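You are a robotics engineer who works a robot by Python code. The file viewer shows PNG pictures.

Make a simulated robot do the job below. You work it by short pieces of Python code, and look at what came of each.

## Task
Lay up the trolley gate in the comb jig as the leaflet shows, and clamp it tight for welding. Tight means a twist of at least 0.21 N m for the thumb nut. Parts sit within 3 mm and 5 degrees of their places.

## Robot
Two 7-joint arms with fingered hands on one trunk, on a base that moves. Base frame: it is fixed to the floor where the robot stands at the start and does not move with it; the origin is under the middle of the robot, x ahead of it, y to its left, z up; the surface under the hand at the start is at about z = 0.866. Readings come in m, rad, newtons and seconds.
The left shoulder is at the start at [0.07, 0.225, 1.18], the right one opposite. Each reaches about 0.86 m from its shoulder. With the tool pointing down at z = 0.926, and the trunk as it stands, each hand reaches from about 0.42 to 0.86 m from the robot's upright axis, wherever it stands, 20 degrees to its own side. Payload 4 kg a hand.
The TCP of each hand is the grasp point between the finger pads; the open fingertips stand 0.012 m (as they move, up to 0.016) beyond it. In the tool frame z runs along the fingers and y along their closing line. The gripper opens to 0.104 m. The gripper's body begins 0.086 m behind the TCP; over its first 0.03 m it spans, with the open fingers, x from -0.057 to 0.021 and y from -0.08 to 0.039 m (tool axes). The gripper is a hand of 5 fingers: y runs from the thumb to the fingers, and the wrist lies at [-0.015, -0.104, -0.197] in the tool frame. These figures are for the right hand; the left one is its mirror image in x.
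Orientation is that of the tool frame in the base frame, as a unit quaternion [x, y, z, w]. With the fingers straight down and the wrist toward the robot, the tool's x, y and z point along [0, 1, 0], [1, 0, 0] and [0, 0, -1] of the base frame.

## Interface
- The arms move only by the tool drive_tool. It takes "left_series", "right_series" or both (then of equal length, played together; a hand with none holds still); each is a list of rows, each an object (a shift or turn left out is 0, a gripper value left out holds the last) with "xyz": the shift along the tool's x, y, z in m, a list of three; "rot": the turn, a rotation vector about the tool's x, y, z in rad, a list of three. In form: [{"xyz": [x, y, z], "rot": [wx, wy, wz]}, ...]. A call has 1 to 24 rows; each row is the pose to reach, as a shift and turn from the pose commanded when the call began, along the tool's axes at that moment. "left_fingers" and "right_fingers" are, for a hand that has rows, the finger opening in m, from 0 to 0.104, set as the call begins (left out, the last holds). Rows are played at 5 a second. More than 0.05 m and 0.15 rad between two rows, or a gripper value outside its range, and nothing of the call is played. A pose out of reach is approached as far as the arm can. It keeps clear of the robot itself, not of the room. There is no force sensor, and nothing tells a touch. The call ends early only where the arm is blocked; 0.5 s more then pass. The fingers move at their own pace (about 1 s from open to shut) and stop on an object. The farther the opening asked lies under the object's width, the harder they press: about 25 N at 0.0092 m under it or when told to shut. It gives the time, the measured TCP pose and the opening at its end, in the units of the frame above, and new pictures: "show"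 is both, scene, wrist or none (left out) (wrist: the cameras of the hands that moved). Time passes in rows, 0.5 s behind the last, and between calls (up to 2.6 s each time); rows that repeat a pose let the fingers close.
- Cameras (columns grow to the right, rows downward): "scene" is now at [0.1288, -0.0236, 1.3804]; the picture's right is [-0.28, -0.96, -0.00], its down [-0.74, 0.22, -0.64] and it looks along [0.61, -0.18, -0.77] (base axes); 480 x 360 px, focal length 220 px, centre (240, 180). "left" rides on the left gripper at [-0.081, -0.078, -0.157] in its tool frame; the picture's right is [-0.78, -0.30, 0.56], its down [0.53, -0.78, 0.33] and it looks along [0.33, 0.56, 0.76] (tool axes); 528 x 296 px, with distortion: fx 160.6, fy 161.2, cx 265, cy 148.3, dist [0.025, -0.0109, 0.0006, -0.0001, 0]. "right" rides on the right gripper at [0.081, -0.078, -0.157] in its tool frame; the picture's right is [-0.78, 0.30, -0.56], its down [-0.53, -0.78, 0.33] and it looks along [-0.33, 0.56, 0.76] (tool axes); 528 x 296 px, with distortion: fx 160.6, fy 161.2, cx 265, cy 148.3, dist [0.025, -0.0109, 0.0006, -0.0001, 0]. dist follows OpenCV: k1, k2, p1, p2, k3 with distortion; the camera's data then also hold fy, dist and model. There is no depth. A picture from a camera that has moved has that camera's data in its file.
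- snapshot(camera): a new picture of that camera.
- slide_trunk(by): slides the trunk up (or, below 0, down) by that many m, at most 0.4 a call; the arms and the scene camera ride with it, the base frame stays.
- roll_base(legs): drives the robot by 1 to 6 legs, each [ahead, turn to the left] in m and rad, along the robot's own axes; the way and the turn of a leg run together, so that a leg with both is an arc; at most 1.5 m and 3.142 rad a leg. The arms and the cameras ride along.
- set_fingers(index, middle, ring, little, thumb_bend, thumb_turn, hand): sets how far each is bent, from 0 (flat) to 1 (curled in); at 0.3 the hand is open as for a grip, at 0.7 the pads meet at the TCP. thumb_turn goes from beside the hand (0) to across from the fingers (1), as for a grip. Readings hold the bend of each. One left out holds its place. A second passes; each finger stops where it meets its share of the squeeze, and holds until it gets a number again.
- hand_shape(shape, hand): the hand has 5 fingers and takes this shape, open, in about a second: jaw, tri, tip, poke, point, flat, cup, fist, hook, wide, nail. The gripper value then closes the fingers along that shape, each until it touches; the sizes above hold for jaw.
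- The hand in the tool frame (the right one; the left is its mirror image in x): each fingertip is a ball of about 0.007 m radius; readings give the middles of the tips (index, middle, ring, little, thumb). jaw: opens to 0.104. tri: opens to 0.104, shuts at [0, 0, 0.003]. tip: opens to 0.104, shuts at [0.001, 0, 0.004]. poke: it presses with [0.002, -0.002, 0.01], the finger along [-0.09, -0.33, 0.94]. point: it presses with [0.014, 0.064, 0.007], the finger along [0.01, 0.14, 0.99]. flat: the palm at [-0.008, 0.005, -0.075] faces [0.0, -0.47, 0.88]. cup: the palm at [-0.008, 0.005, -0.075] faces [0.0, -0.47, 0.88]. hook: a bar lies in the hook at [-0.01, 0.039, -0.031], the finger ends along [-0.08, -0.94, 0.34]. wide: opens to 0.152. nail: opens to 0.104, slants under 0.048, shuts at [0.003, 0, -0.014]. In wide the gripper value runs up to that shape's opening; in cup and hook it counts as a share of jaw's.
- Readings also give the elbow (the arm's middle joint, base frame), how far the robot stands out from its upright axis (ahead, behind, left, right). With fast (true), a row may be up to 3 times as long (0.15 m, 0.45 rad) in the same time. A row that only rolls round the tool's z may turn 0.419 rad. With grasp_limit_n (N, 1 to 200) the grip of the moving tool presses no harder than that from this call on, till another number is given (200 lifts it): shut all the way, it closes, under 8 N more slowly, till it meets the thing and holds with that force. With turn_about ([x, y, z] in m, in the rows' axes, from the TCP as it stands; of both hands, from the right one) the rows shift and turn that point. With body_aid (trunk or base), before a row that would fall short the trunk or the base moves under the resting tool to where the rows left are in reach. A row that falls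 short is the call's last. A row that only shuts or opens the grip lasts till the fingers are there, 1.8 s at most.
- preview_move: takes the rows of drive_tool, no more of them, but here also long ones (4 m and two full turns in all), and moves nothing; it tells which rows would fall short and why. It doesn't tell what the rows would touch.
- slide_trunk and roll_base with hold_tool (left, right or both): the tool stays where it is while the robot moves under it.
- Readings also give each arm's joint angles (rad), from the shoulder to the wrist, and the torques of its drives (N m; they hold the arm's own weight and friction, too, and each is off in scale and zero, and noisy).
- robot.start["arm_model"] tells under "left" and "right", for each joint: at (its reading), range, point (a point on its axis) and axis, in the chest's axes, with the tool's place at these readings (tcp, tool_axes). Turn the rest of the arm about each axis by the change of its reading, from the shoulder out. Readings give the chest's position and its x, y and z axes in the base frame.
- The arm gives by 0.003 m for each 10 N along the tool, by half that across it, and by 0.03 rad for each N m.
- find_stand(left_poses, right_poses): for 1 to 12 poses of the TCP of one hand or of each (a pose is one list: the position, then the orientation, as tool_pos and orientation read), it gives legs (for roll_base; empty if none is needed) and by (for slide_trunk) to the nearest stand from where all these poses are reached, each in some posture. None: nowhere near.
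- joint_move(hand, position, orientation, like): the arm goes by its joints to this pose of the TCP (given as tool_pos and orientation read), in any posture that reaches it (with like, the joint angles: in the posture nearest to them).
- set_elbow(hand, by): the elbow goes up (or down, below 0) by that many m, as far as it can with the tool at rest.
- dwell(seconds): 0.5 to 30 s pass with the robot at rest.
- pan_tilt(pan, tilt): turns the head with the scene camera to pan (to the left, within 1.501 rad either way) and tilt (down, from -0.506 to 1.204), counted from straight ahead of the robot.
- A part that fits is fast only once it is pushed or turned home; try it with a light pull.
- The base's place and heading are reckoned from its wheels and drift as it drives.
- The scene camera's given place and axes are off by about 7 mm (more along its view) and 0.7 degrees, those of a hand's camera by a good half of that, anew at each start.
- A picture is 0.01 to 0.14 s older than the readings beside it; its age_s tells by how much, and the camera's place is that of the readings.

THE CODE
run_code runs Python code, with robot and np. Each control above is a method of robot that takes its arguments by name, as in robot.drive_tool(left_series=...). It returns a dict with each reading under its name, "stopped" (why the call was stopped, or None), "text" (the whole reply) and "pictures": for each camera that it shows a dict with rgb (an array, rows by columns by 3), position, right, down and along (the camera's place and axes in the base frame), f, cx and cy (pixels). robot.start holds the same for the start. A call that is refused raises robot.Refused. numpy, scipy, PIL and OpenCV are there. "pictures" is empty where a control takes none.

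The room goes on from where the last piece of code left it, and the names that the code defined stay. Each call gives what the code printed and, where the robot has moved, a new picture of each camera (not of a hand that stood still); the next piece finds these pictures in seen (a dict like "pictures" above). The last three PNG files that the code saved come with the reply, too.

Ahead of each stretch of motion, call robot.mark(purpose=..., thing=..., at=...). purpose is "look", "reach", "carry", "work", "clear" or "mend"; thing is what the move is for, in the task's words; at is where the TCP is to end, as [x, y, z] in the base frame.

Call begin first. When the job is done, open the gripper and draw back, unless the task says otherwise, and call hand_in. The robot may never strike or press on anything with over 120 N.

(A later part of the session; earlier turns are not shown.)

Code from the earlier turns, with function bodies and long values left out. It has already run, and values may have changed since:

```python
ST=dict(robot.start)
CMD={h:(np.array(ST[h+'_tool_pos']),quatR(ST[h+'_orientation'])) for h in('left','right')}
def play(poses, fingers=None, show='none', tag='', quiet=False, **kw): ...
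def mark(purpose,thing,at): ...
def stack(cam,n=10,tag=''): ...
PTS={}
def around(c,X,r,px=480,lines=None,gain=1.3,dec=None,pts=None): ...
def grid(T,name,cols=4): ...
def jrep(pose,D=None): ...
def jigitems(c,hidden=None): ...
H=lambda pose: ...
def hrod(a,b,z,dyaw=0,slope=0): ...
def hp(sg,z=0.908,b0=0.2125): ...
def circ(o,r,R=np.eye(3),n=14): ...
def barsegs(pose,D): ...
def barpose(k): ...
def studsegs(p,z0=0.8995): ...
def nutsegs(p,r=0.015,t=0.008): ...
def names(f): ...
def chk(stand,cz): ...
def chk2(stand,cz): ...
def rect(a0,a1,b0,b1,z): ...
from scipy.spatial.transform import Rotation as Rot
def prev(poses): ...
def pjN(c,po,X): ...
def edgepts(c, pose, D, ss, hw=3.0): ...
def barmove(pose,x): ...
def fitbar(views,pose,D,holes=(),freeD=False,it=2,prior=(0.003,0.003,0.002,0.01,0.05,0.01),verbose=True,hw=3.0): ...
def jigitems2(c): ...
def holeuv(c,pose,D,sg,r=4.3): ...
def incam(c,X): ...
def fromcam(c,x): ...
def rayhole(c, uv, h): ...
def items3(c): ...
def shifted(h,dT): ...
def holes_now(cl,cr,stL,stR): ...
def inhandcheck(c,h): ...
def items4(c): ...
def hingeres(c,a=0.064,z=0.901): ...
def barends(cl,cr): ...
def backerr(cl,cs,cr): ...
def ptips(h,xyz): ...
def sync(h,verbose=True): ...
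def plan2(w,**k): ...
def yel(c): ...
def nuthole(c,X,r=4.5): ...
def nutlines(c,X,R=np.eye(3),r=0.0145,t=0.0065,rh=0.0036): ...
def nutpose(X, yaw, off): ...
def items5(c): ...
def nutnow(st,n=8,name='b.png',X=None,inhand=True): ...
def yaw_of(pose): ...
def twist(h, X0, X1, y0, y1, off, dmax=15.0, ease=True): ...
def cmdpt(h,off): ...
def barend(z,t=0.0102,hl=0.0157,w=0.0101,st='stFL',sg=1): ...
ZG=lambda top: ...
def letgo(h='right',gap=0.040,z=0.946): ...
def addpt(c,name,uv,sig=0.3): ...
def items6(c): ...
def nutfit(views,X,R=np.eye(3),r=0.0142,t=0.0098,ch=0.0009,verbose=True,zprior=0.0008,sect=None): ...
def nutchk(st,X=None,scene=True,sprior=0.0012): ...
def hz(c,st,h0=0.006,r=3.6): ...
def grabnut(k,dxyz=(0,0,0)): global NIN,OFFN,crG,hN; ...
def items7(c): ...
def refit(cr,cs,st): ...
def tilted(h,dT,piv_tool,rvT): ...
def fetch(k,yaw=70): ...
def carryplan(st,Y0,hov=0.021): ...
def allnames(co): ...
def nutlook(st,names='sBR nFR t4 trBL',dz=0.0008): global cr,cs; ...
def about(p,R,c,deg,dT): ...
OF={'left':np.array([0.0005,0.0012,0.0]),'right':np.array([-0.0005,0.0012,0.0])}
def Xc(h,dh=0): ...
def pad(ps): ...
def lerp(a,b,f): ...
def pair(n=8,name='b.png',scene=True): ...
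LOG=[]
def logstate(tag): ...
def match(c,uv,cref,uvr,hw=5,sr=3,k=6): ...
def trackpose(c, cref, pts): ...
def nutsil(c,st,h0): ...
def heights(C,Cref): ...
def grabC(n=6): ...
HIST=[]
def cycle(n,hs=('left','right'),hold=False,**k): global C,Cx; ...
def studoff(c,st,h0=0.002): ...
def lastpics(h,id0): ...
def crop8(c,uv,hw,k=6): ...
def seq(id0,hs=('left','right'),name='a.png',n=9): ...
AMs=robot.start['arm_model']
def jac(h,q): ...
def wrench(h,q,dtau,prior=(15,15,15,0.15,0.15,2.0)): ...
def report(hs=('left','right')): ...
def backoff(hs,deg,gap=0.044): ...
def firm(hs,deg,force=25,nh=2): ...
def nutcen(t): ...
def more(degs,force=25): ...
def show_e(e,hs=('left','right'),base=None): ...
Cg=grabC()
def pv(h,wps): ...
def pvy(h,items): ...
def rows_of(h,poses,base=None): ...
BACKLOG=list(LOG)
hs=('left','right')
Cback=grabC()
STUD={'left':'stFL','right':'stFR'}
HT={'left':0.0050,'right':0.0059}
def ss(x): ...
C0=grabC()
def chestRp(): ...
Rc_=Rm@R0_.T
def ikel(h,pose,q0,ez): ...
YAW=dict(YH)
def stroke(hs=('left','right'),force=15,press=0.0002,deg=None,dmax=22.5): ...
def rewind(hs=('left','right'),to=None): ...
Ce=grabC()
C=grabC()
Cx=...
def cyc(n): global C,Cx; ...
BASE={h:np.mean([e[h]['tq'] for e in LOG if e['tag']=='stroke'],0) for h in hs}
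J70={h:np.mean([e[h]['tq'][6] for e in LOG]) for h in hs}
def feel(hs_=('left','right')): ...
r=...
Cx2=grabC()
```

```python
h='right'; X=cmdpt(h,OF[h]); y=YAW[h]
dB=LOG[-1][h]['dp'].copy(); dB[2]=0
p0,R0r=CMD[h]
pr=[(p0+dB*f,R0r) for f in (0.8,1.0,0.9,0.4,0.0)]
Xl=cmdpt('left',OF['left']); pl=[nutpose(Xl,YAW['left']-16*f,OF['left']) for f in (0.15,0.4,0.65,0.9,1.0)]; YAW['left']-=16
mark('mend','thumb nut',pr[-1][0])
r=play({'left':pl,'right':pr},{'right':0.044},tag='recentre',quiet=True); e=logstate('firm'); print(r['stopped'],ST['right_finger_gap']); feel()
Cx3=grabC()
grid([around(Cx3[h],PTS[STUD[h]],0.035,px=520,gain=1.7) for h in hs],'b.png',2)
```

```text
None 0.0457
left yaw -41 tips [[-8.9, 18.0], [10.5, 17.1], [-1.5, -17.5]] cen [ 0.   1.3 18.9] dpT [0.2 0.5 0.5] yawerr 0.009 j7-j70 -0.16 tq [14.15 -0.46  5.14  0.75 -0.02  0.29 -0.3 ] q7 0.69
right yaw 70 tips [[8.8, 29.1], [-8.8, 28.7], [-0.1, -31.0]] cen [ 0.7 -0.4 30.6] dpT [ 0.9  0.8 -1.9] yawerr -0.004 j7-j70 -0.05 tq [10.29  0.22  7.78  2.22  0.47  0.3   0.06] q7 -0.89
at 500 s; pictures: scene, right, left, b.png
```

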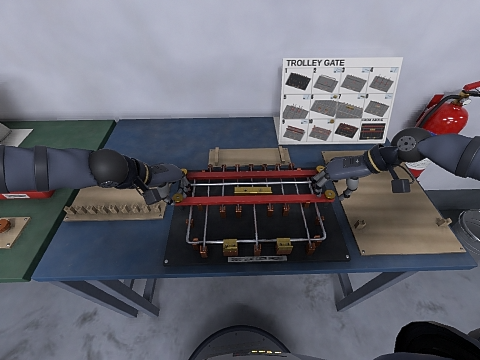

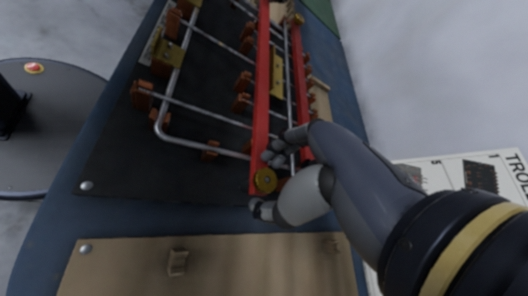

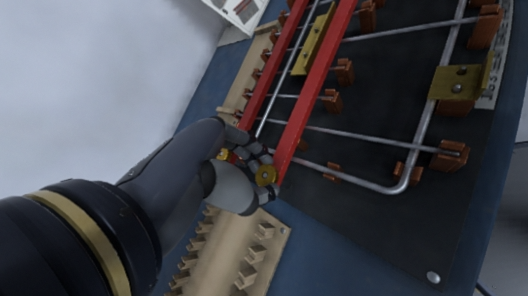

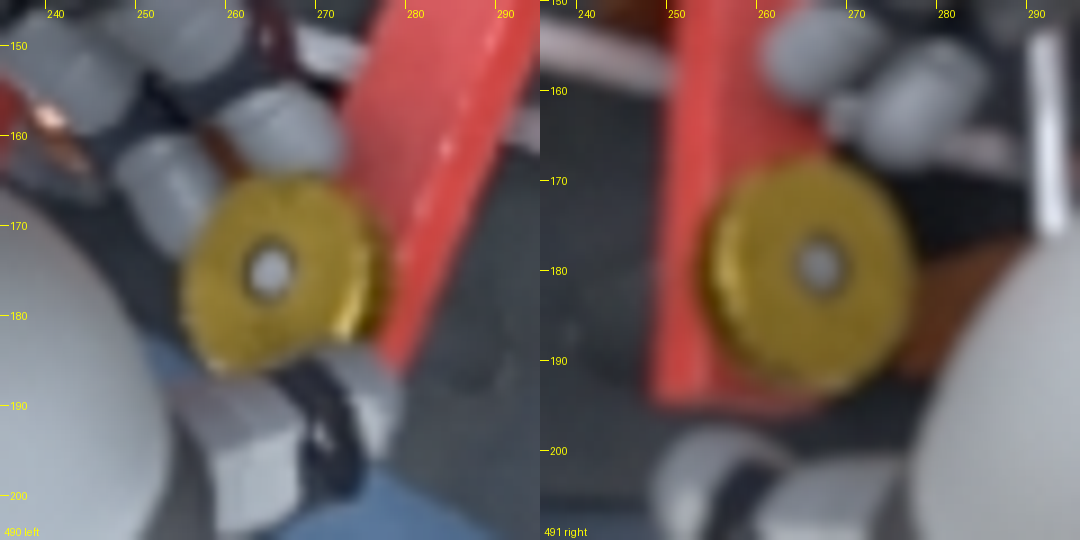

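```python
UNL={'right':LOG[-1]['right']['tq'].copy()}
Xr=cmdpt('right',OF['right'])-[0,0,0.0003]; Xl=cmdpt('left',OF['left'])
pr=[CMD['right']]*2+[nutpose(Xr,YAW['right']-22*f,OF['right']) for f in (0.3,0.7,1.0)]; YAW['right']-=22
pl=[nutpose(Xl,YAW['left']-22*f,OF['left']) for f in (0.15,0.4,0.65,0.9,1.0)]; YAW['left']-=22
mark('work','thumb nut',pr[-1][0])
r=play({'left':pl,'right':pr},{'right':0.0},tag='firm',quiet=True,grasp_limit_n=25); e=logstate('firm'); print(r['stopped']); feel()
Cx4=grabC()
grid([around(Cx4[h],PTS[STUD[h]],0.035,px=520,gain=1.7) for h in hs],'b.png',2)
```

```text
None
left yaw -63 tips [[-10.0, 16.4], [10.0, 18.1], [6.3, -18.9]] cen [ 1.4  0.3 19.8] dpT [-1.6 -0.8 -0.9] yawerr 0.004 j7-j70 -0.31 tq [15.49  1.34  6.07 -0.98 -0.05  0.56 -0.45] q7 -0.32
right yaw 48 tips [[9.2, 17.0], [-8.2, 19.5], [-0.9, -18.1]] cen [-1.9  1.2 19.3] dpT [1.7 1.2 0.9] yawerr -0.002 j7-j70 -0.05 tq [ 9.37 -1.09  7.78  1.03 -0.29  0.92  0.06] q7 -0.18
at 502 s; pictures: scene, right, left, b.png
```

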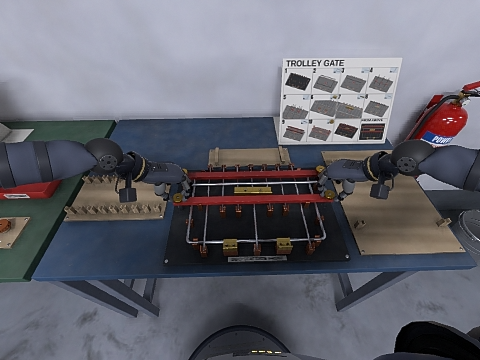

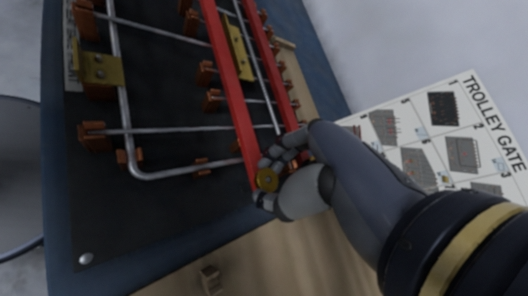

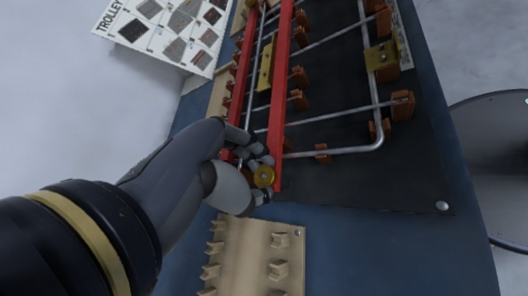

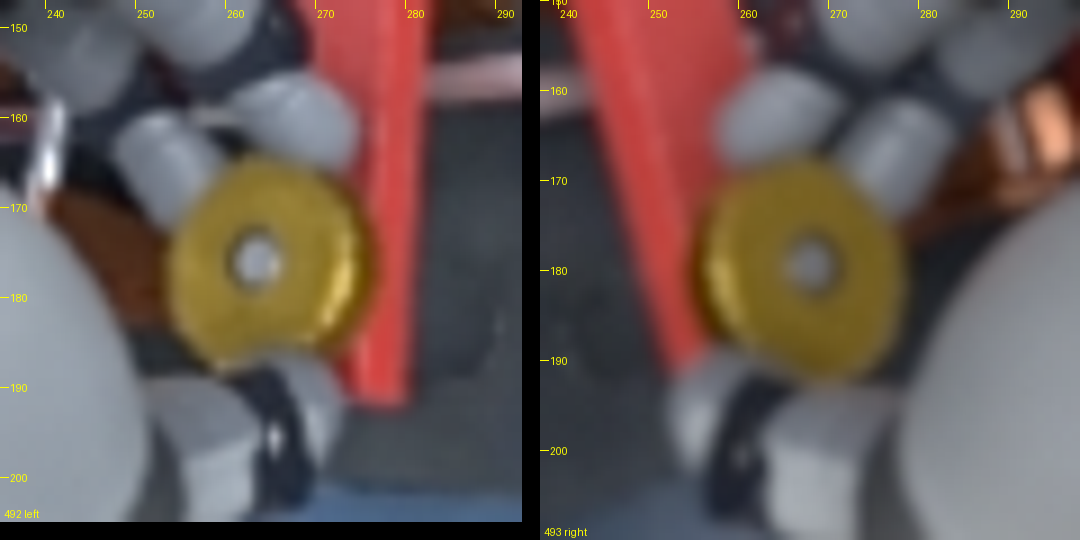

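```python
def frames(h,q):
    m=AMs[h]; R=np.eye(3); t=np.zeros(3); A=[];P=[];Rs=[]
    for i in range(7):
        a=R@np.array(m['axis'][i]); a/=np.linalg.norm(a); p=R@np.array(m['point'][i])+t; A.append(a); P.append(p)
        Q=Rot.from_rotvec(a*(q[i]-m['at'][i])).as_matrix(); R=Q@R; t=Q@(t-p)+p; Rs.append(R)
    return A,P,Rs
def linkframes(h,q):
    # link frames made from neighbouring axes, so that they mirror between the arms
    A,P,Rs=frames(h,q); Rt=Rs[6]@np.array(AMs[h]['tool_axes']).T; F=[]
    sg=1 if h=='left' else -1
    for k in range(3,6):
        e1=A[k]; e2=A[k+1]-(A[k+1]@e1)*e1; e2/=np.linalg.norm(e2); F.append(np.c_[e1,e2,np.cross(e1,e2)])
    F.append(Rt); return A,P,F
def regress(h,q):
    A,P,F=linkframes(h,q); up_=np.array([0,0,9.81]); Y=np.zeros((4,16))
    for ii,i in enumerate(range(3,7)):
        for kk,k in enumerate(range(3,7)):
            if k<i: continue
            Y[ii,4*kk]=A[i]@np.cross(P[k]-P[i],up_)
            for c in range(3): Y[ii,4*kk+1+c]=A[i]@np.cross(F[kk][:,c],up_)
    return Y
GM={}
for h in hs:
    data=[(e[h]['q'],e[h]['tq'],1.0 if e['tag']!='stroke' else 0.6) for e in BACKLOG+LOG if e[h]['gap']>0.035 or (e['tag']=='stroke' and (e['t']<421 or 445<e['t']<495))]
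    Aa=[];b=[]
    sdj=np.array([0.6,0.3,0.35,0.07])
    for q,tq,w in data:
        Y=np.c_[regress(h,q),np.eye(4)]; Aa.append(Y/sdj[:,None]*w); b.append(tq[3:]/sdj*w)
    x0=np.zeros(20); pr=np.r_[np.tile([0.5,0.03,0.03,0.03],3),[0.5,0.05,0.05,0.08],[0.4,0.15,0.15,0.15]]
    x0[[0,4,8,12]]=[1,1,0.5,1.2]; x0[13:16]=[0,0.05,0.08]
    Aa=np.vstack(Aa+[np.diag(1/pr)]); b=np.concatenate(b+[x0/pr])
    x=np.linalg.lstsq(Aa,b,rcond=None)[0]; GM[h]=(x,np.linalg.inv(Aa.T@Aa))
    print(h,len(data),np.round(x,3))
    print(' res sd',np.round(np.std([tq[3:]-np.c_[regress(h,q),np.eye(4)]@x for q,tq,w in data],0),2))
def load(h,d,Rt=None):
    Y=np.c_[regress(h,d['q']),np.eye(4)]; x,Cv=GM[h]; dt=d['tq'][3:]-Y@x
    Cn_=Y@Cv@Y.T+np.diag([0.35,0.12,0.12,0.05 if h=='left' else 0.07])**2; W=np.linalg.inv(np.linalg.cholesky(Cn_))
    Jt=jac(h,d['q'])[3:]; dpc=Rc_.T@d['dp']
    Aa=np.vstack([W@Jt,np.diag(1/np.array([2.5,2.5,5,0.1,0.1,2]))]); b=np.r_[W@dt,np.r_[-dpc[:2]*1700/2.5,0,0,0,0]]
    w=np.linalg.lstsq(Aa,b,rcond=None)[0]; sd=np.sqrt(np.diag(np.linalg.inv(Aa.T@Aa)))
    return np.round(w[:3],1),round(w[5],2),round(sd[5],2),np.round(dt,2)
for h in hs:
    print(h)
    for e in BACKLOG[-7:]+LOG:
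        if e['tag'] in('stroke','firm'): print(round(e['t']),e['tag'],e[h]['gap'],load(h,e[h]))
```

```text
left 28 [ 1.     0.    -0.001  0.001  1.046 -0.001  0.008  0.01   0.634  0.008  0.002 -0.01   1.296  0.025  0.031  0.094 -0.101  0.03   0.062  0.024]
 res sd [0.42 0.21 0.42 0.08]
right 29 [ 1.     0.     0.004  0.021  0.991  0.004 -0.013 -0.011  0.72  -0.013 -0.007 -0.005  1.311  0.015  0.024  0.068  1.498 -0.013 -0.035  0.003]
 res sd [0.49 0.23 0.35 0.07]
left
426 stroke 0.0224 (array([-3.5,  0.3,  4.4]), np.float64(-0.14), np.float64(0.08), array([ 0.83,  0.6 , -1.06,  0.07]))
433 stroke 0.0203 (array([-8.2, 10. ,  1.9]), np.float64(-0.21), np.float64(0.08), array([-1.26, -1.16, -2.74,  0.3 ]))
438 firm 0.0174 (array([-0. ,  3.5,  1.3]), np.float64(-0.13), np.float64(0.08), array([-0.73, -0.59, -0.53, -0.02]))
439 firm 0.0178 (array([ 3.9,  1.5, -1.6]), np.float64(-0.4), np.float64(0.08), array([-0.58, -0.63,  0.62, -0.43]))
450 stroke 0.022 (array([ 0.3, -0.1,  3.6]), np.float64(-0.01), np.float64(0.08), array([ 0.01,  0.36, -0.16,  0.02]))
458 stroke 0.0224 (array([ 2.6, -1.5,  1.6]), np.float64(-0.0), np.float64(0.08), array([-0.46,  0.13,  0.58, -0.11]))
466 stroke 0.021 (array([1.5, 1.8, 2.9]), np.float64(-0.04), np.float64(0.08), array([-0.78, -0.17, -0.16, -0.02]))
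475 stroke 0.0201 (array([1.2, 1.4, 2.4]), np.float64(0.02), np.float64(0.08), array([-0.54, -0.09, -0.09,  0.03]))
484 stroke 0.022 (array([-0.6,  1. ,  3.8]), np.float64(-0.03), np.float64(0.08), array([ 0.1 ,  0.32, -0.49,  0.06]))
492 stroke 0.0215 (array([ 2.9, -1.3,  1.5]), np.float64(-0.05), np.float64(0.08), array([-0.61,  0.07,  0.65, -0.17]))
498 stroke 0.0199 (array([-1.4, -0.6, -6.5]), np.float64(-0.12), np.float64(0.09), array([ 0.9 ,  0.55, -0.17, -0.14]))
500 firm 0.0196 (array([-1.9,  0.8, -2. ]), np.float64(-0.21), np.float64(0.09), array([ 0.86,  0.19, -0.28, -0.18]))
502 firm 0.0191 (array([ 1.6,  1.3, -1. ]), np.float64(-0.31), np.float64(0.1), array([-0.91, -0.08, -0.32, -0.33]))
right
426 stroke 0.024 (array([-0.6,  2.4,  0.8]), np.float64(-0.26), np.float64(0.1), array([0.53, 0.31, 0.22, 0.21]))
433 stroke 0.0137 (array([-20.5,  -4.4,   2.6]), np.float64(-0.27), np.float64(0.1), array([ 1.73,  2.94, -3.88, -0.57]))
438 firm 0.0222 (array([-5.6, -5.1,  1.2]), np.float64(-0.23), np.float64(0.1), array([-0.9 ,  0.38, -1.88, -0.03]))
439 firm 0.0212 (array([-3.8, -3.1, -0.5]), np.float64(-0.26), np.float64(0.1), array([-0.57,  0.42, -1.2 ,  0.08]))
450 stroke 0.0232 (array([0.5, 0.2, 0.4]), np.float64(0.01), np.float64(0.11), array([-0.1 , -0.07,  0.02, -0.  ]))
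458 stroke 0.0205 (array([ 2.1,  1.2, -0.4]), np.float64(0.0), np.float64(0.1), array([-0.35, -0.28,  0.43,  0.04]))
466 stroke 0.0216 (array([0.9, 4.2, 0.2]), np.float64(-0.0), np.float64(0.1), array([ 0.79,  0.17,  0.83, -0.02]))
475 stroke 0.0226 (array([2.8, 0.3, 0.1]), np.float64(-0.0), np.float64(0.1), array([-0.56, -0.55,  0.32,  0.1 ]))
484 stroke 0.0202 (array([ 0.7,  1.9, -0.4]), np.float64(-0.06), np.float64(0.1), array([0.06, 0.1 , 0.42, 0.02]))
492 stroke 0.0236 (array([-0.5, -0.2,  0.7]), np.float64(0.01), np.float64(0.1), array([-0.09,  0.09, -0.19, -0.04]))
498 stroke 0.008 (array([ 13.6, -19.4,  -0.8]), np.float64(-0.19), np.float64(0.11), array([-10.7 ,  -3.98,   2.04,  -0.77]))
500 firm 0.0457 (array([ 0.3, -0.2, -0. ]), np.float64(0.03), np.float64(0.11), array([ 0.03, -0.13,  0.08, -0.03]))
502 firm 0.0229 (array([ 2.2, -2.9,  2.4]), np.float64(-0.11), np.float64(0.11), array([-1.52, -0.72,  0.41, -0.03]))
at 502 s; pictures: none, as the robot has not moved
```

```python
def more(degs):
    ps={}
    for h,deg in degs.items():
        X=cmdpt(h,OF[h]); ps[h]=[nutpose(X,YAW[h]-deg*f,OF[h]) for f in (0.35,0.75,1.0)]; YAW[h]-=deg
    hs_=list(degs); mark('work','thumb nut',ps[hs_[-1]][-1][0])
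    r=play(ps,None,tag='firm',quiet=True); e=logstate('firm'); print(r['stopped']); feel(hs_)
    for h in hs_: print(h,load(h,e[h]))
    return r
r=more({'left':12,'right':18})
Cx5=grabC()
grid([around(Cx5[h],PTS[STUD[h]],0.035,px=520,gain=1.7) for h in hs],'b.png',2)
```

```text
None
left yaw -75 tips [[-8.8, 17.5], [9.9, 16.0], [8.0, -16.2]] cen [-0.8  0.5 18.8] dpT [ 1.4  1.1 -0.8] yawerr 0.001 j7-j70 0.03 tq [14.86  1.    5.25  1.35  0.91 -0.39 -0.11] q7 -0.72
right yaw 30 tips [[8.9, 12.5], [-7.5, 18.8], [-4.2, -18.2]] cen [-5.2  0.4 18.6] dpT [ 4.   0.  -0.7] yawerr 0.005 j7-j70 -0.1 tq [10.56  2.16  9.28 -0.37 -1.35  0.23  0.01] q7 0.5
left (array([-4.6,  2.2,  2.7]), np.float64(-0.18), np.float64(0.1), array([ 1.24,  0.73, -1.2 ,  0.01]))
right (array([ 4.4, -6.1,  4.7]), np.float64(-0.17), np.float64(0.11), array([-3.25, -1.55, -0.29, -0.08]))
at 503 s; pictures: scene, right, left, b.png
```

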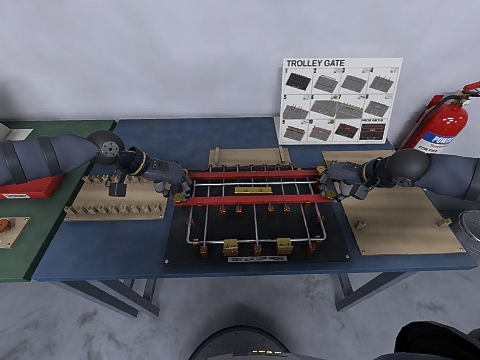

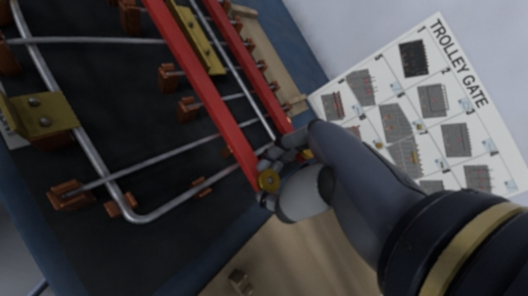

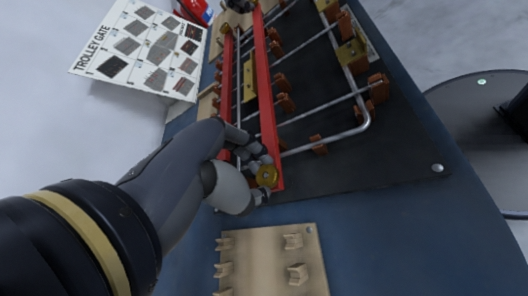

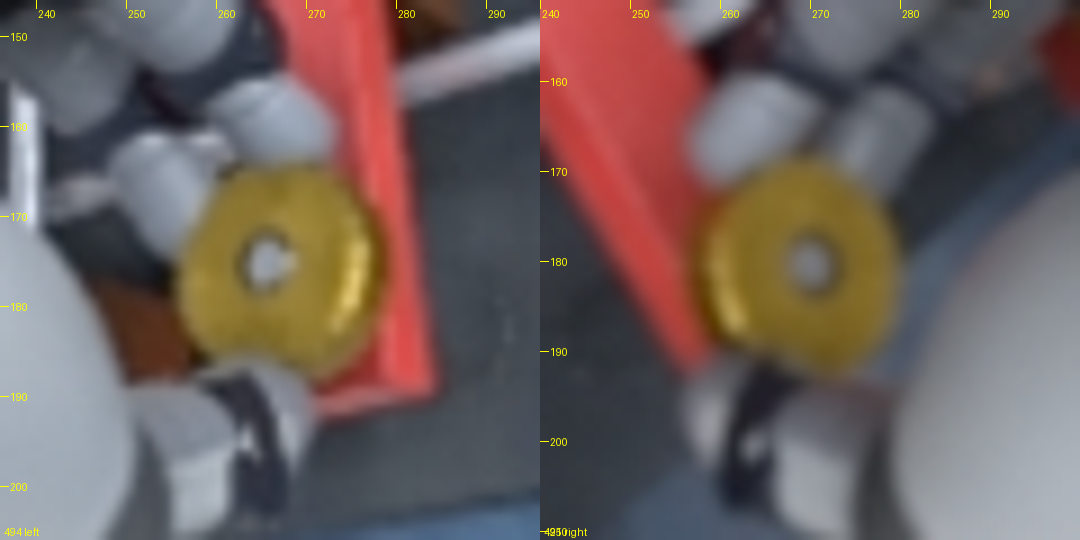

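```python
def twistrows(h,deg,sx,fs):
    # turn by deg about the stud, with the commanded hand leaning from SX[h] to sx along tool x
    X=Xc(h,-0.0002); out=[]
    for f in fs:
        s=SX[h]+(sx-SX[h])*f; out.append(nutpose(X,YAW[h]-deg*f,OF[h]-np.array([s,0,0])))
    YAW[h]-=deg; SX[h]=sx; return out
SX={'left':0.0,'right':0.0}
pr=twistrows('right',10,-0.005,(0.35,0.75,1.0)); pl=[CMD['left']]*3
print(np.round(CMD['right'][1].T@(pr[-1][0]-CMD['right'][0])*1000,1))
mark('work','thumb nut',pr[-1][0])
r=play({'left':pl,'right':pr},{'left':0.040},tag='firm',quiet=True); e=logstate('firm'); print(r['stopped']); feel()
for h in hs: print(h,load(h,e[h]))
print('left loaded minus unloaded',np.round(wrench('left',e['left']['q'],LOG[-2]['left']['tq']-e['left']['tq'])[0],2))
Cx6=grabC()
grid([around(Cx6[h],PTS[STUD[h]],0.035,px=520,gain=1.7) for h in hs],'b.png',2)
```

```text
[-4.7 -0.8 -0.3]
None
left yaw -75 tips [[-9.0, 28.3], [8.9, 29.1], [2.4, -27.9]] cen [ 1.2  1.1 29. ] dpT [ 0.5  0.1 -1.2] yawerr -0.001 j7-j70 0.1 tq [16.    0.75  6.18  0.44  0.66  0.62 -0.04] q7 -0.72
right yaw 20 tips [[10.2, 15.7], [-9.1, 18.1], [0.7, -17.8]] cen [-1.4  0.9 18.8] dpT [ 4.  -0.8 -0.7] yawerr 0.009 j7-j70 -0.04 tq [10.64  1.33  8.49 -0.7  -1.18 -0.65  0.07] q7 0.82
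left (array([-1.2,  0.3,  2.6]), np.float64(0.02), np.float64(0.1), array([ 0.3 ,  0.48, -0.19,  0.08]))
right (array([ 3.6, -6.8,  1.8]), np.float64(-0.28), np.float64(0.11), array([-3.7 , -1.24, -1.09, -0.02]))
left loaded minus unloaded [-3.83  2.23  0.88 -0.03  0.05 -0.25]
at 504 s; pictures: scene, right, left, b.png
```

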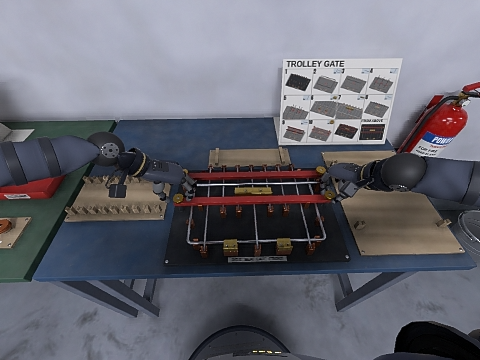

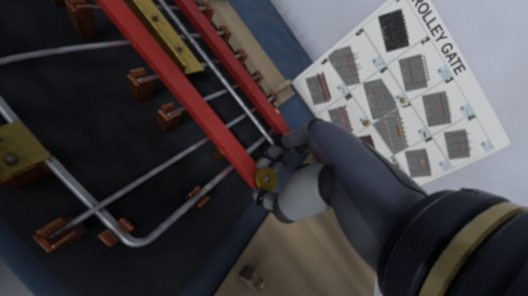

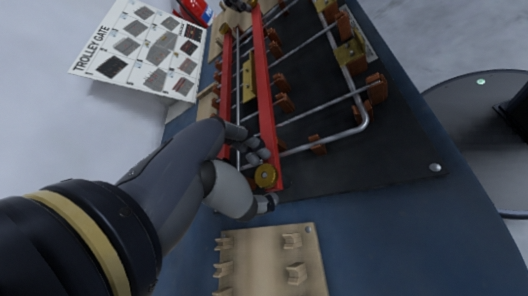

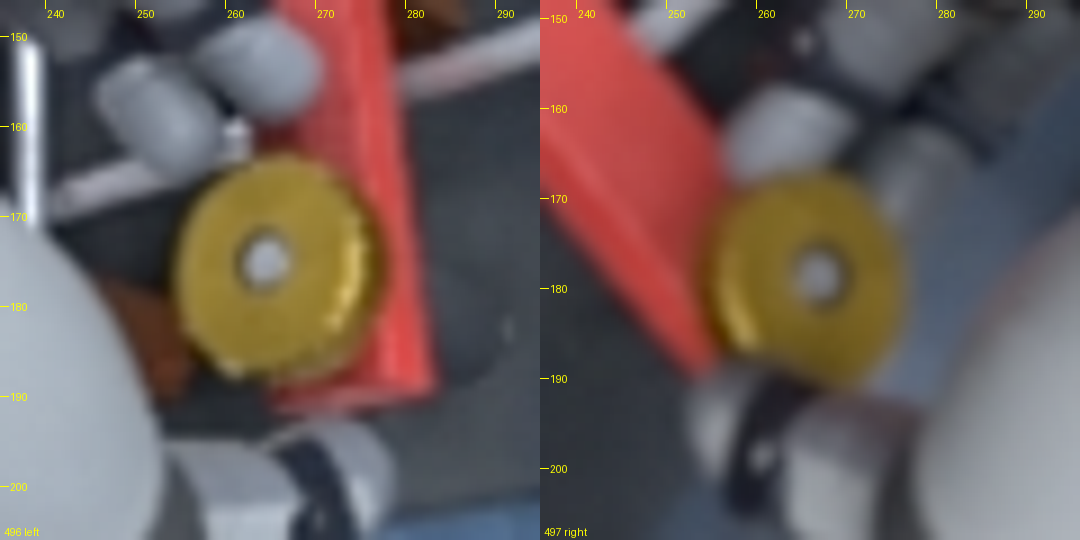

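```python
UNL['left']=LOG[-1]['left']['tq'].copy()
pl=[CMD['left']]*2+twistrows('left',26,-0.002,(0.3,0.7,1.0)); pr=twistrows('right',18,-0.007,(0.15,0.4,0.65,0.9,1.0))
mark('work','thumb nut',pr[-1][0])
r=play({'left':pl,'right':pr},{'left':0.0},tag='firm',quiet=True,grasp_limit_n=25); e=logstate('firm'); print(r['stopped']); feel()
for h in hs: print(h,load(h,e[h]))
Cx7=grabC()
grid([around(Cx7[h],PTS[STUD[h]],0.035,px=520,gain=1.7) for h in hs],'b.png',2)
```

```text
None
left yaw -101 tips [[-9.2, 19.3], [8.9, 18.9], [-3.2, -16.4]] cen [-0.5  2.4 19. ] dpT [ 2.6 -0.6  0.2] yawerr -0.004 j7-j70 0.1 tq [16.45  2.13  4.97  1.28  1.21 -1.34 -0.04] q7 -1.3
right yaw 2 tips [[10.3, 17.6], [-8.0, 18.0], [-2.3, -17.5]] cen [ 0.8  1.2 19. ] dpT [ 5.3 -0.5 -0.8] yawerr 0.017 j7-j70 -0.09 tq [ 8.83  4.36  7.25 -1.66 -1.31 -2.44  0.02] q7 1.27
left (array([-5.8,  3.9,  4.8]), np.float64(-0.25), np.float64(0.09), array([ 1.11,  0.68, -1.86,  0.08]))
right (array([  0.7, -11.4,   1.8]), np.float64(-0.43), np.float64(0.1), array([-4.81, -1.14, -2.68, -0.08]))
at 506 s; pictures: scene, right, left, b.png
```

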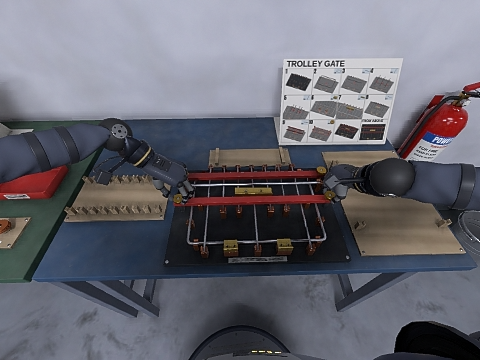

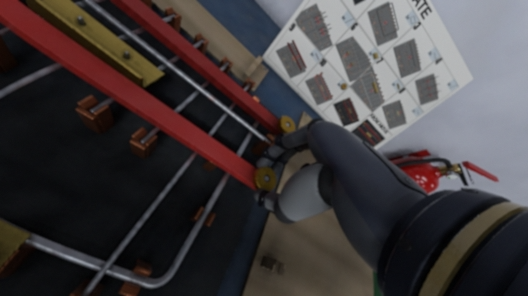

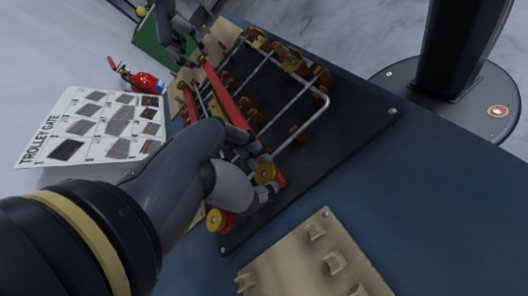

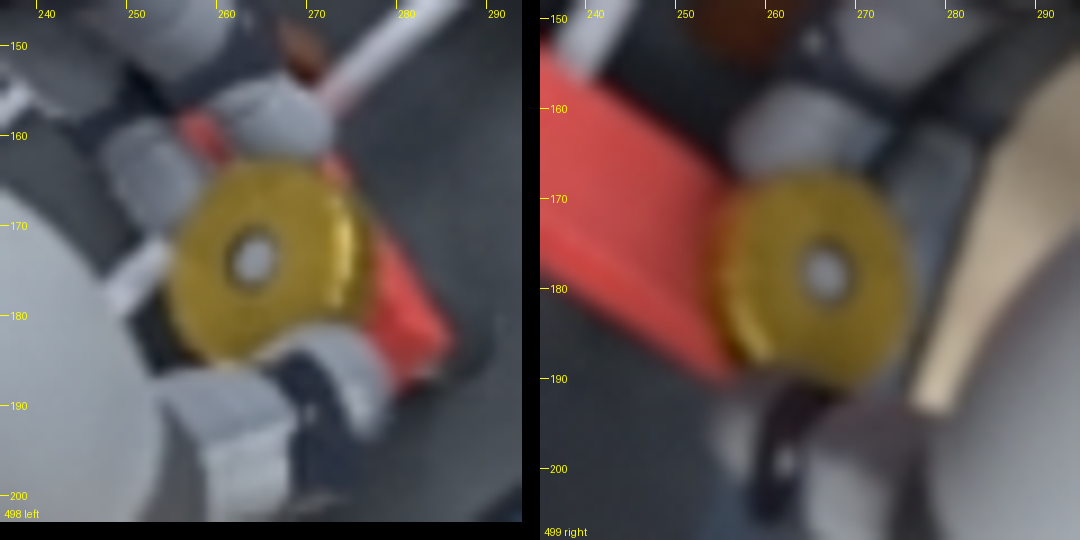

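```python
pl=twistrows('left',18,-0.006,(0.3,0.65,0.9,1.0)); pr=twistrows('right',0,0.0,(0.3,0.8,1.0,1.0))
mark('work','thumb nut',pl[-1][0])
r=play({'left':pl,'right':pr},{'right':0.044},tag='firm',quiet=True); e=logstate('firm'); print(r['stopped']); feel()
for h in hs: print(h,load(h,e[h]))
print('right loaded minus unloaded',np.round(wrench('right',e['right']['q'],LOG[-2]['right']['tq']-e['right']['tq'])[0],2))
Cx8=grabC()
grid([around(Cx8[h],PTS[STUD[h]],0.035,px=520,gain=1.7) for h in hs],'b.png',2)
```

```text
None
left yaw -119 tips [[-9.0, 14.3], [10.3, 19.9], [-2.3, -15.5]] cen [ 5.1  1.8 18.8] dpT [ 1.2 -0.4  0. ] yawerr 0.006 j7-j70 0.02 tq [18.22  1.37  6.2   0.41  0.98 -0.41 -0.12] q7 -1.56
right yaw 2 tips [[10.4, 28.9], [-8.5, 29.3], [-0.8, -29.9]] cen [ 0.3  0.3 30.3] dpT [-1.3 -0.8 -0.9] yawerr -0.003 j7-j70 -0.05 tq [ 8.57  0.69  6.89  3.14 -0.59  0.21  0.06] q7 1.3
left (array([-1.8,  1.9,  3.2]), np.float64(-0.14), np.float64(0.09), array([ 0.21,  0.28, -0.75,  0.  ]))
right (array([ 1. , -0. ,  1.5]), np.float64(0.05), np.float64(0.1), array([-0.01, -0.41,  0.  , -0.03]))
right loaded minus unloaded [  0.24 -10.79   1.35  -0.07   0.11  -0.5 ]
at 507 s; pictures: scene, right, left, b.png
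```

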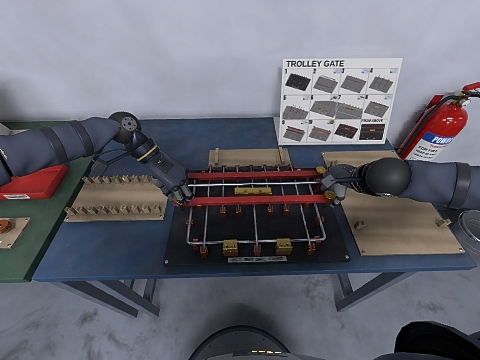

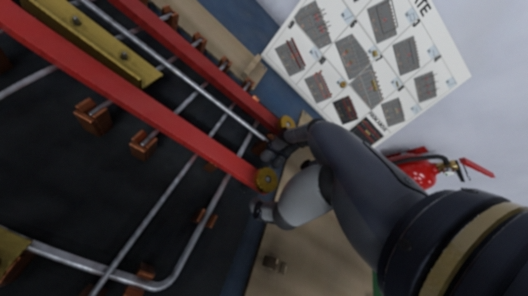

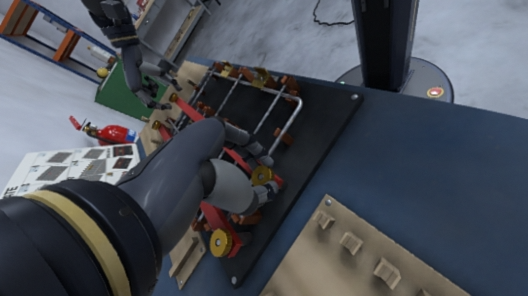

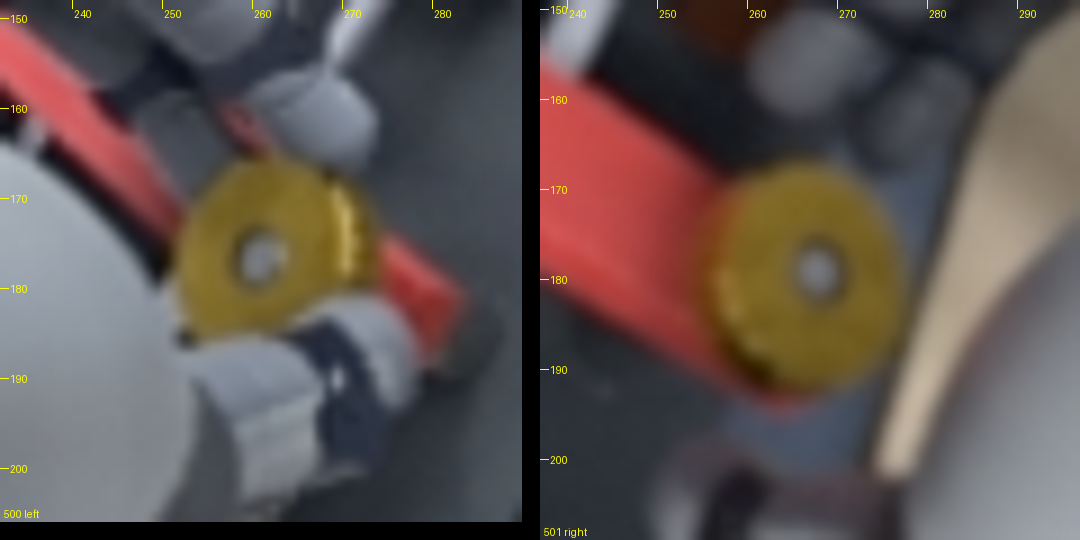

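```python
y_,s_=YAW['left'],SX['left']
pl=twistrows('left',27,-0.002,(0.25,0.55,0.85,1.0)); prev({'left':pl})
mark('work','thumb nut',pl[-1][0])
r=play({'left':pl},None,tag='firm',quiet=True); e=logstate('firm'); print(r['stopped']); feel(('left',)); print(load('left',e['left'])); report(('left',))
Cx9=grabC()
grid([around(Cx9[h],PTS[STUD[h]],0.035,px=520,gain=1.7) for h in hs],'b.png',2)
```

```text
every row is in reach
left fingertips at the last pose, as now bent (base frame): [[0.534, -0.032, 0.921], [0.537, -0.052, 0.921], [0.566, -0.056, 0.989], [0.571, -0.067, 0.994], [0.566, -0.027, 0.922]]
None
left yaw -146 tips [[-8.9, 11.7], [10.3, 19.9], [-5.3, -13.2]] cen [ 6.9  1.3 18.9] dpT [-4.6 -0.2  0.6] yawerr 0.004 j7-j70 -0.39 tq [22.07 -2.21  8.35  0.23  1.59  1.58 -0.53] q7 -1.94
(array([ 3.9, -7. ,  1.1]), np.float64(-0.14), np.float64(0.08), array([ 0.27,  0.76,  1.53, -0.41]))
left F [ 3.2 -6.9  1.3] M [ 0.07 -0.09 -0.16] yaw err 0.004
at 508 s; pictures: scene, left, b.png
```

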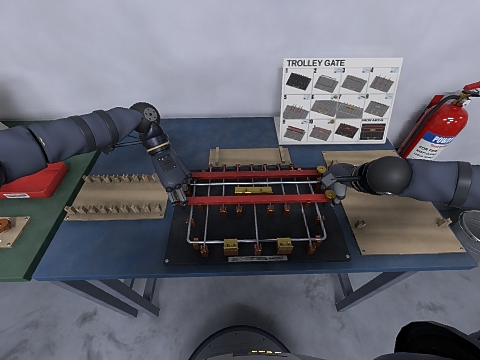

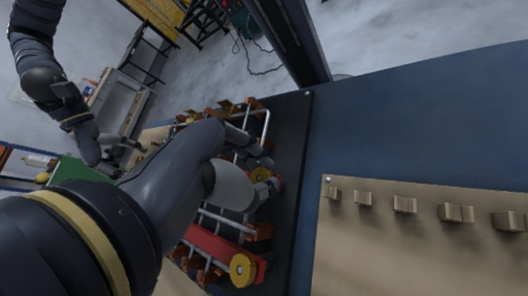

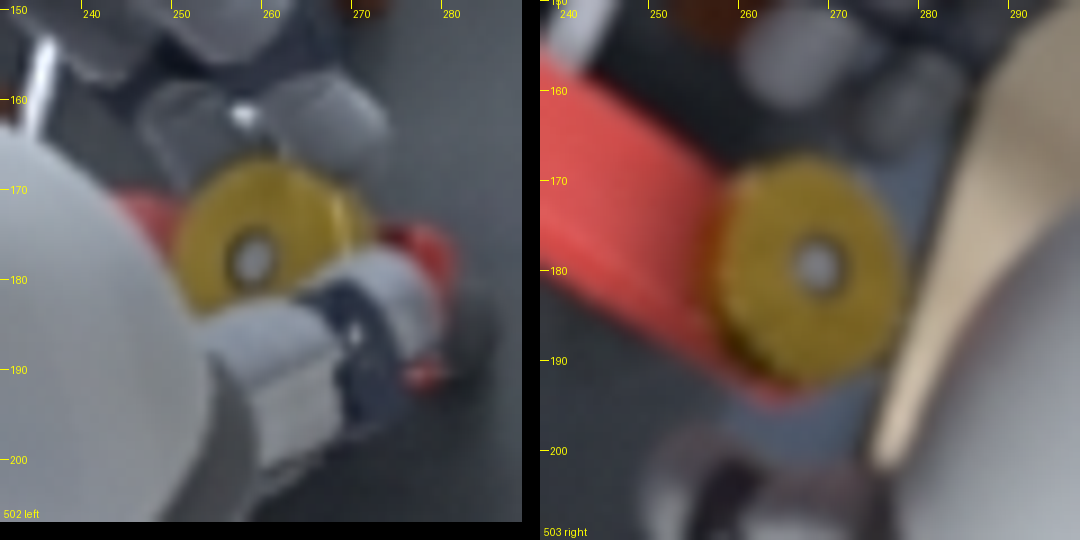

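```python
h='left'
dB=LOG[-1][h]['dp'].copy(); dB[2]=0
p0,R0l=CMD[h]; X=Xc(h,-0.0005)
pl=[(p0+dB*0.6,R0l),(p0+dB*0.6,R0l)]+[nutpose(X,YAW[h]+d,OF[h]) for d in (6,14,22,30,37,41)]; YAW[h]+=41; SX[h]=0.0
mark('mend','thumb nut',pl[-1][0])
r=play({h:pl},{h:0.040},tag='backoff',quiet=True); e=logstate('backoff'); print(r['stopped']); feel((h,)); print(load(h,e[h]))
Cy=stack(h,6); print(studoff(Cy,STUD[h],0.0006),nutsil(Cy,STUD[h],0.0006))
grid([around(Cy,PTS[STUD[h]],0.035,px=520,gain=1.7)],'b.png',1)
```

```text
None
left yaw -105 tips [[-8.9, 27.1], [8.7, 26.3], [-0.9, -27.9]] cen [-1.3  0.1 28. ] dpT [-1.1  0.3 -1. ] yawerr 0.0 j7-j70 0.03 tq [16.7   0.86  6.33  0.23  1.11  0.23 -0.11] q7 -1.35
(array([-0.1,  0.9,  5.4]), np.float64(-0.07), np.float64(0.09), array([-0.07,  0.53, -0.25,  0.01]))
(array([263.7884, 175.1034]), 1.23, 51.0) (np.float64(1.48), 0.43)
at 510 s; pictures: scene, left, b.png
```

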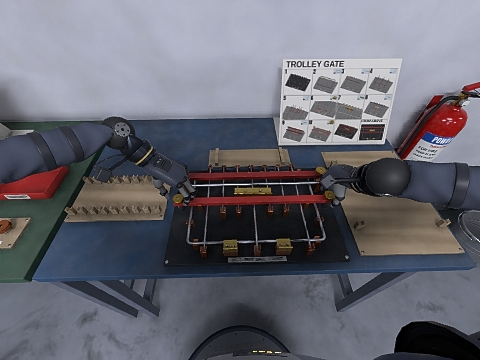

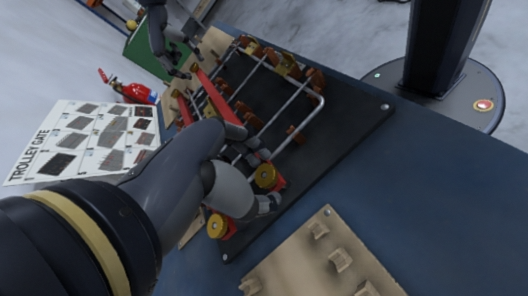

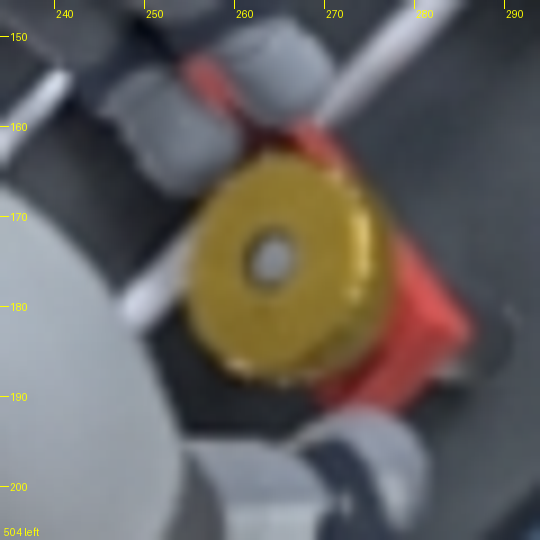

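```python
h='left'; UNL[h]=LOG[-1][h]['tq'].copy()
pl=[CMD[h]]*2+twistrows(h,21,0.0,(0.3,0.7,1.0))
mark('work','thumb nut',pl[-1][0])
r=play({h:pl},{h:0.0},tag='firm',quiet=True,grasp_limit_n=25); e=logstate('firm'); print(r['stopped']); feel((h,)); print(load(h,e[h]))
```

```text
None
left yaw -126 tips [[-8.1, 19.3], [10.2, 16.0], [-4.0, -18.1]] cen [-1.9  1.1 19.3] dpT [ 1.   0.3 -0.5] yawerr -0.002 j7-j70 0.09 tq [17.17  0.96  4.98  0.77  1.11 -0.86 -0.05] q7 -1.68
(array([-3.2,  2.3,  3.4]), np.float64(-0.15), np.float64(0.09), array([ 0.72,  0.36, -1.12,  0.07]))
at 513 s; pictures: scene, left
```

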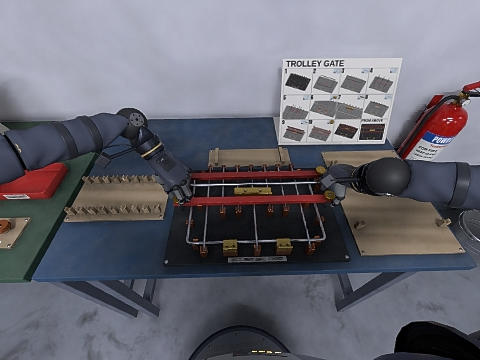

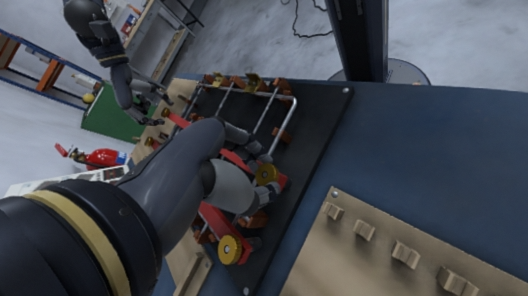

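```python
pl=twistrows(h,16,0.0,(0.35,0.75,1.0))
mark('work','thumb nut',pl[-1][0])
r=play({h:pl},None,tag='firm',quiet=True); e=logstate('firm'); print(r['stopped']); feel((h,)); print(load(h,e[h])); report((h,)); print(ST["left joints allow a turn about the tool's z of"])
```

```text
None
left yaw -142 tips [[-8.1, 19.3], [10.7, 16.1], [-4.8, -16.8]] cen [-1.4  1.7 18.8] dpT [ 1.8 -0.5  0.6] yawerr 0.012 j7-j70 -0.1 tq [17.59  1.23  4.45  0.56  0.76 -1.25 -0.24] q7 -1.89
(array([-3. ,  3.4,  2.2]), np.float64(-0.4), np.float64(0.08), array([ 0.54, -0.06, -1.36, -0.12]))
left F [-5.   3.  -1.2] M [ 0.02 -0.03 -0.39] yaw err 0.012
[1.396, -1.396]
at 514 s; pictures: scene, left
```

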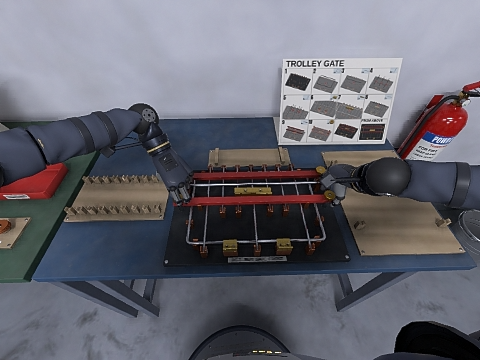

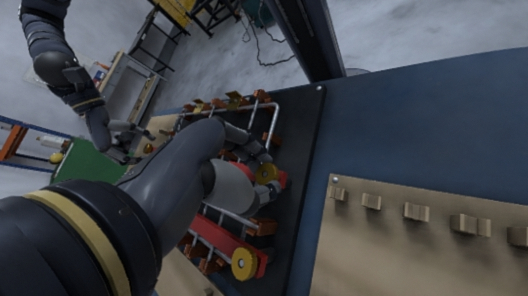

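```python
h='left'
r=None
mark('clear','thumb nut',CMD[h][0])
X=cmdpt(h,OF[h]); pl=[CMD[h],nutpose(X+[0,0,0.001],YAW[h]+1,OF[h])]
Xr=cmdpt('right',OF['right']); pr=[nutpose(Xr+[0,0,z],YAW['right'],OF['right']) for z in (0.010,0.024)]
r=play({'left':pl,'right':pr},{'left':0.044},tag='letgo',quiet=True); e=logstate('open'); print(r['stopped'],load('left',e['left']))
print('left loaded minus unloaded',np.round(wrench('left',e['left']['q'],LOG[-2]['left']['tq']-e['left']['tq'])[0],2),e['left']['dr'])
STUD['right']='stBR'; HT['right']=0.0006; SX['right']=0.0
Xr=cmdpt('right',OF['right']); Xb=Xc('right',-0.0002); n=12; pr=[]; pl=[]; Xl=cmdpt('left',OF['left']); Xe=np.array([0.53,0.17,1.03])
for k in range(1,n+1):
    f=ss(k/8.0); X=Xr+(Xb-Xr)*f; X[2]=Xr[2]+0.002*np.sin(np.pi*min(k/8,1))+(Xb[2]-Xr[2])*ss((k-7.5)/4.5)
    pr.append(nutpose(X,YAW['right']+(25-YAW['right'])*ss(k/n),OF['right']))
    X=Xl+(Xe-Xl)*ss((k-3)/9.0); X[2]=Xl[2]+(Xe[2]-Xl[2])*(1-(1-k/n)**1.6)
    pl.append(nutpose(X,YAW['left']+(-60-YAW['left'])*min(1,(k-0.5)/11.0 if k<n else 1),OF['left']))
YAW['right']=25; YAW['left']=-60
mark('reach','thumb nut',pr[-1][0])
r=play({'left':pl,'right':pr},None,tag='toBR'); e=logstate('open'); print(load('right',e['right'])); UNL['right']=e['right']['tq'].copy()
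Cz=grabC()
grid([around(Cz['right'],PTS['stBR'],0.035,px=520,gain=1.7)],'b.png',1)
```

```text
None (array([-0.9,  0.4,  2. ]), np.float64(-0.06), np.float64(0.08), array([ 0.23,  0.24, -0.36,  0.01]))
left loaded minus unloaded [-2.42  2.57 -0.76  0.04  0.03 -0.37] [0.0038 0.0024 0.0012]
L t=517.8 T=[0.5308 0.171  1.0295] err_mm=[ 1.9  0.2 -0.5] rot=[-0.006 -0.002  0.001] gap=0.0435 q=[1.831, 1.136, -1.89, 1.904, 1.944, -0.864, -0.501] tq=[12.83, -1.89, 6.38, -0.63, 0.73, 0.61, -0.09]
R t=517.8 T=[ 0.6368 -0.3487  0.9221] err_mm=[ 0.8  1.  -0.7] rot=[-0.005  0.003 -0.003] gap=0.0449 q=[1.651, 1.134, -2.007, 1.787, 1.215, -0.611, 0.494] tq=[12.58, -0.18, 8.07, 1.56, -0.23, 0.53, 0.1]
(array([-0.4, -1.1,  3.3]), np.float64(-0.01), np.float64(0.11), array([-0.22, -0.43,  0.01,  0.01]))
at 518 s; pictures: scene, right, left, b.png
```

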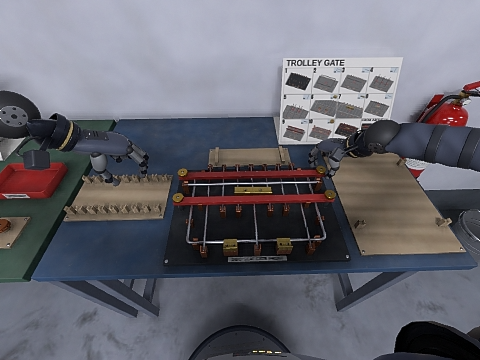

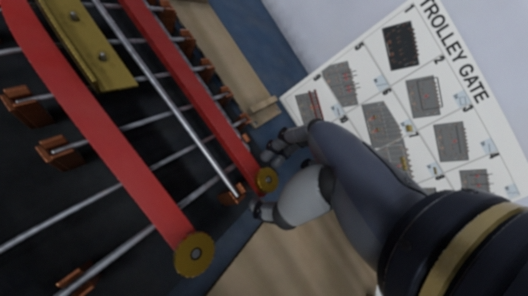

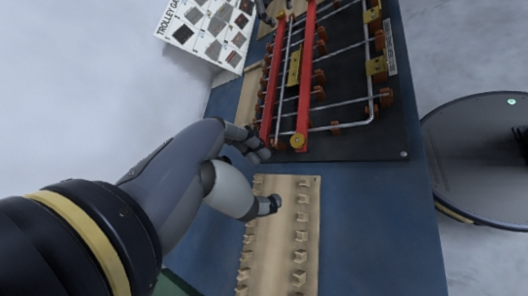

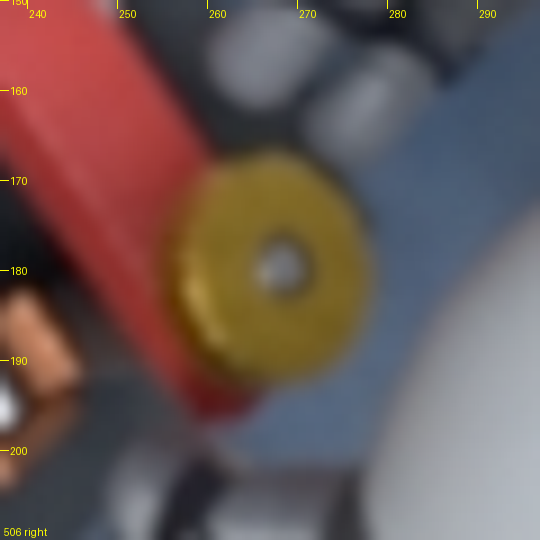

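```python
h='right'
pr=[CMD[h]]*2+twistrows(h,34,-0.004,(0.2,0.5,0.8,1.0))
mark('work','thumb nut',pr[-1][0])
r=play({h:pr},{h:0.0},tag='firm',quiet=True,grasp_limit_n=25); e=logstate('firm'); print(r['stopped']); feel((h,)); print(load(h,e[h]))
```

```text
None
right yaw -9 tips [[11.1, 15.0], [-8.2, 20.7], [-7.5, -16.0]] cen [-3.1  2.4 19. ] dpT [ 5.7 -1.1  0.5] yawerr 0.017 j7-j70 0.01 tq [13.66  4.27  7.24 -1.08 -1.02 -2.03  0.12] q7 1.37
(array([-1.6, -8.9,  3. ]), np.float64(-0.42), np.float64(0.1), array([-3.25, -0.81, -2.2 ,  0.03]))
at 520 s; pictures: scene, right
```

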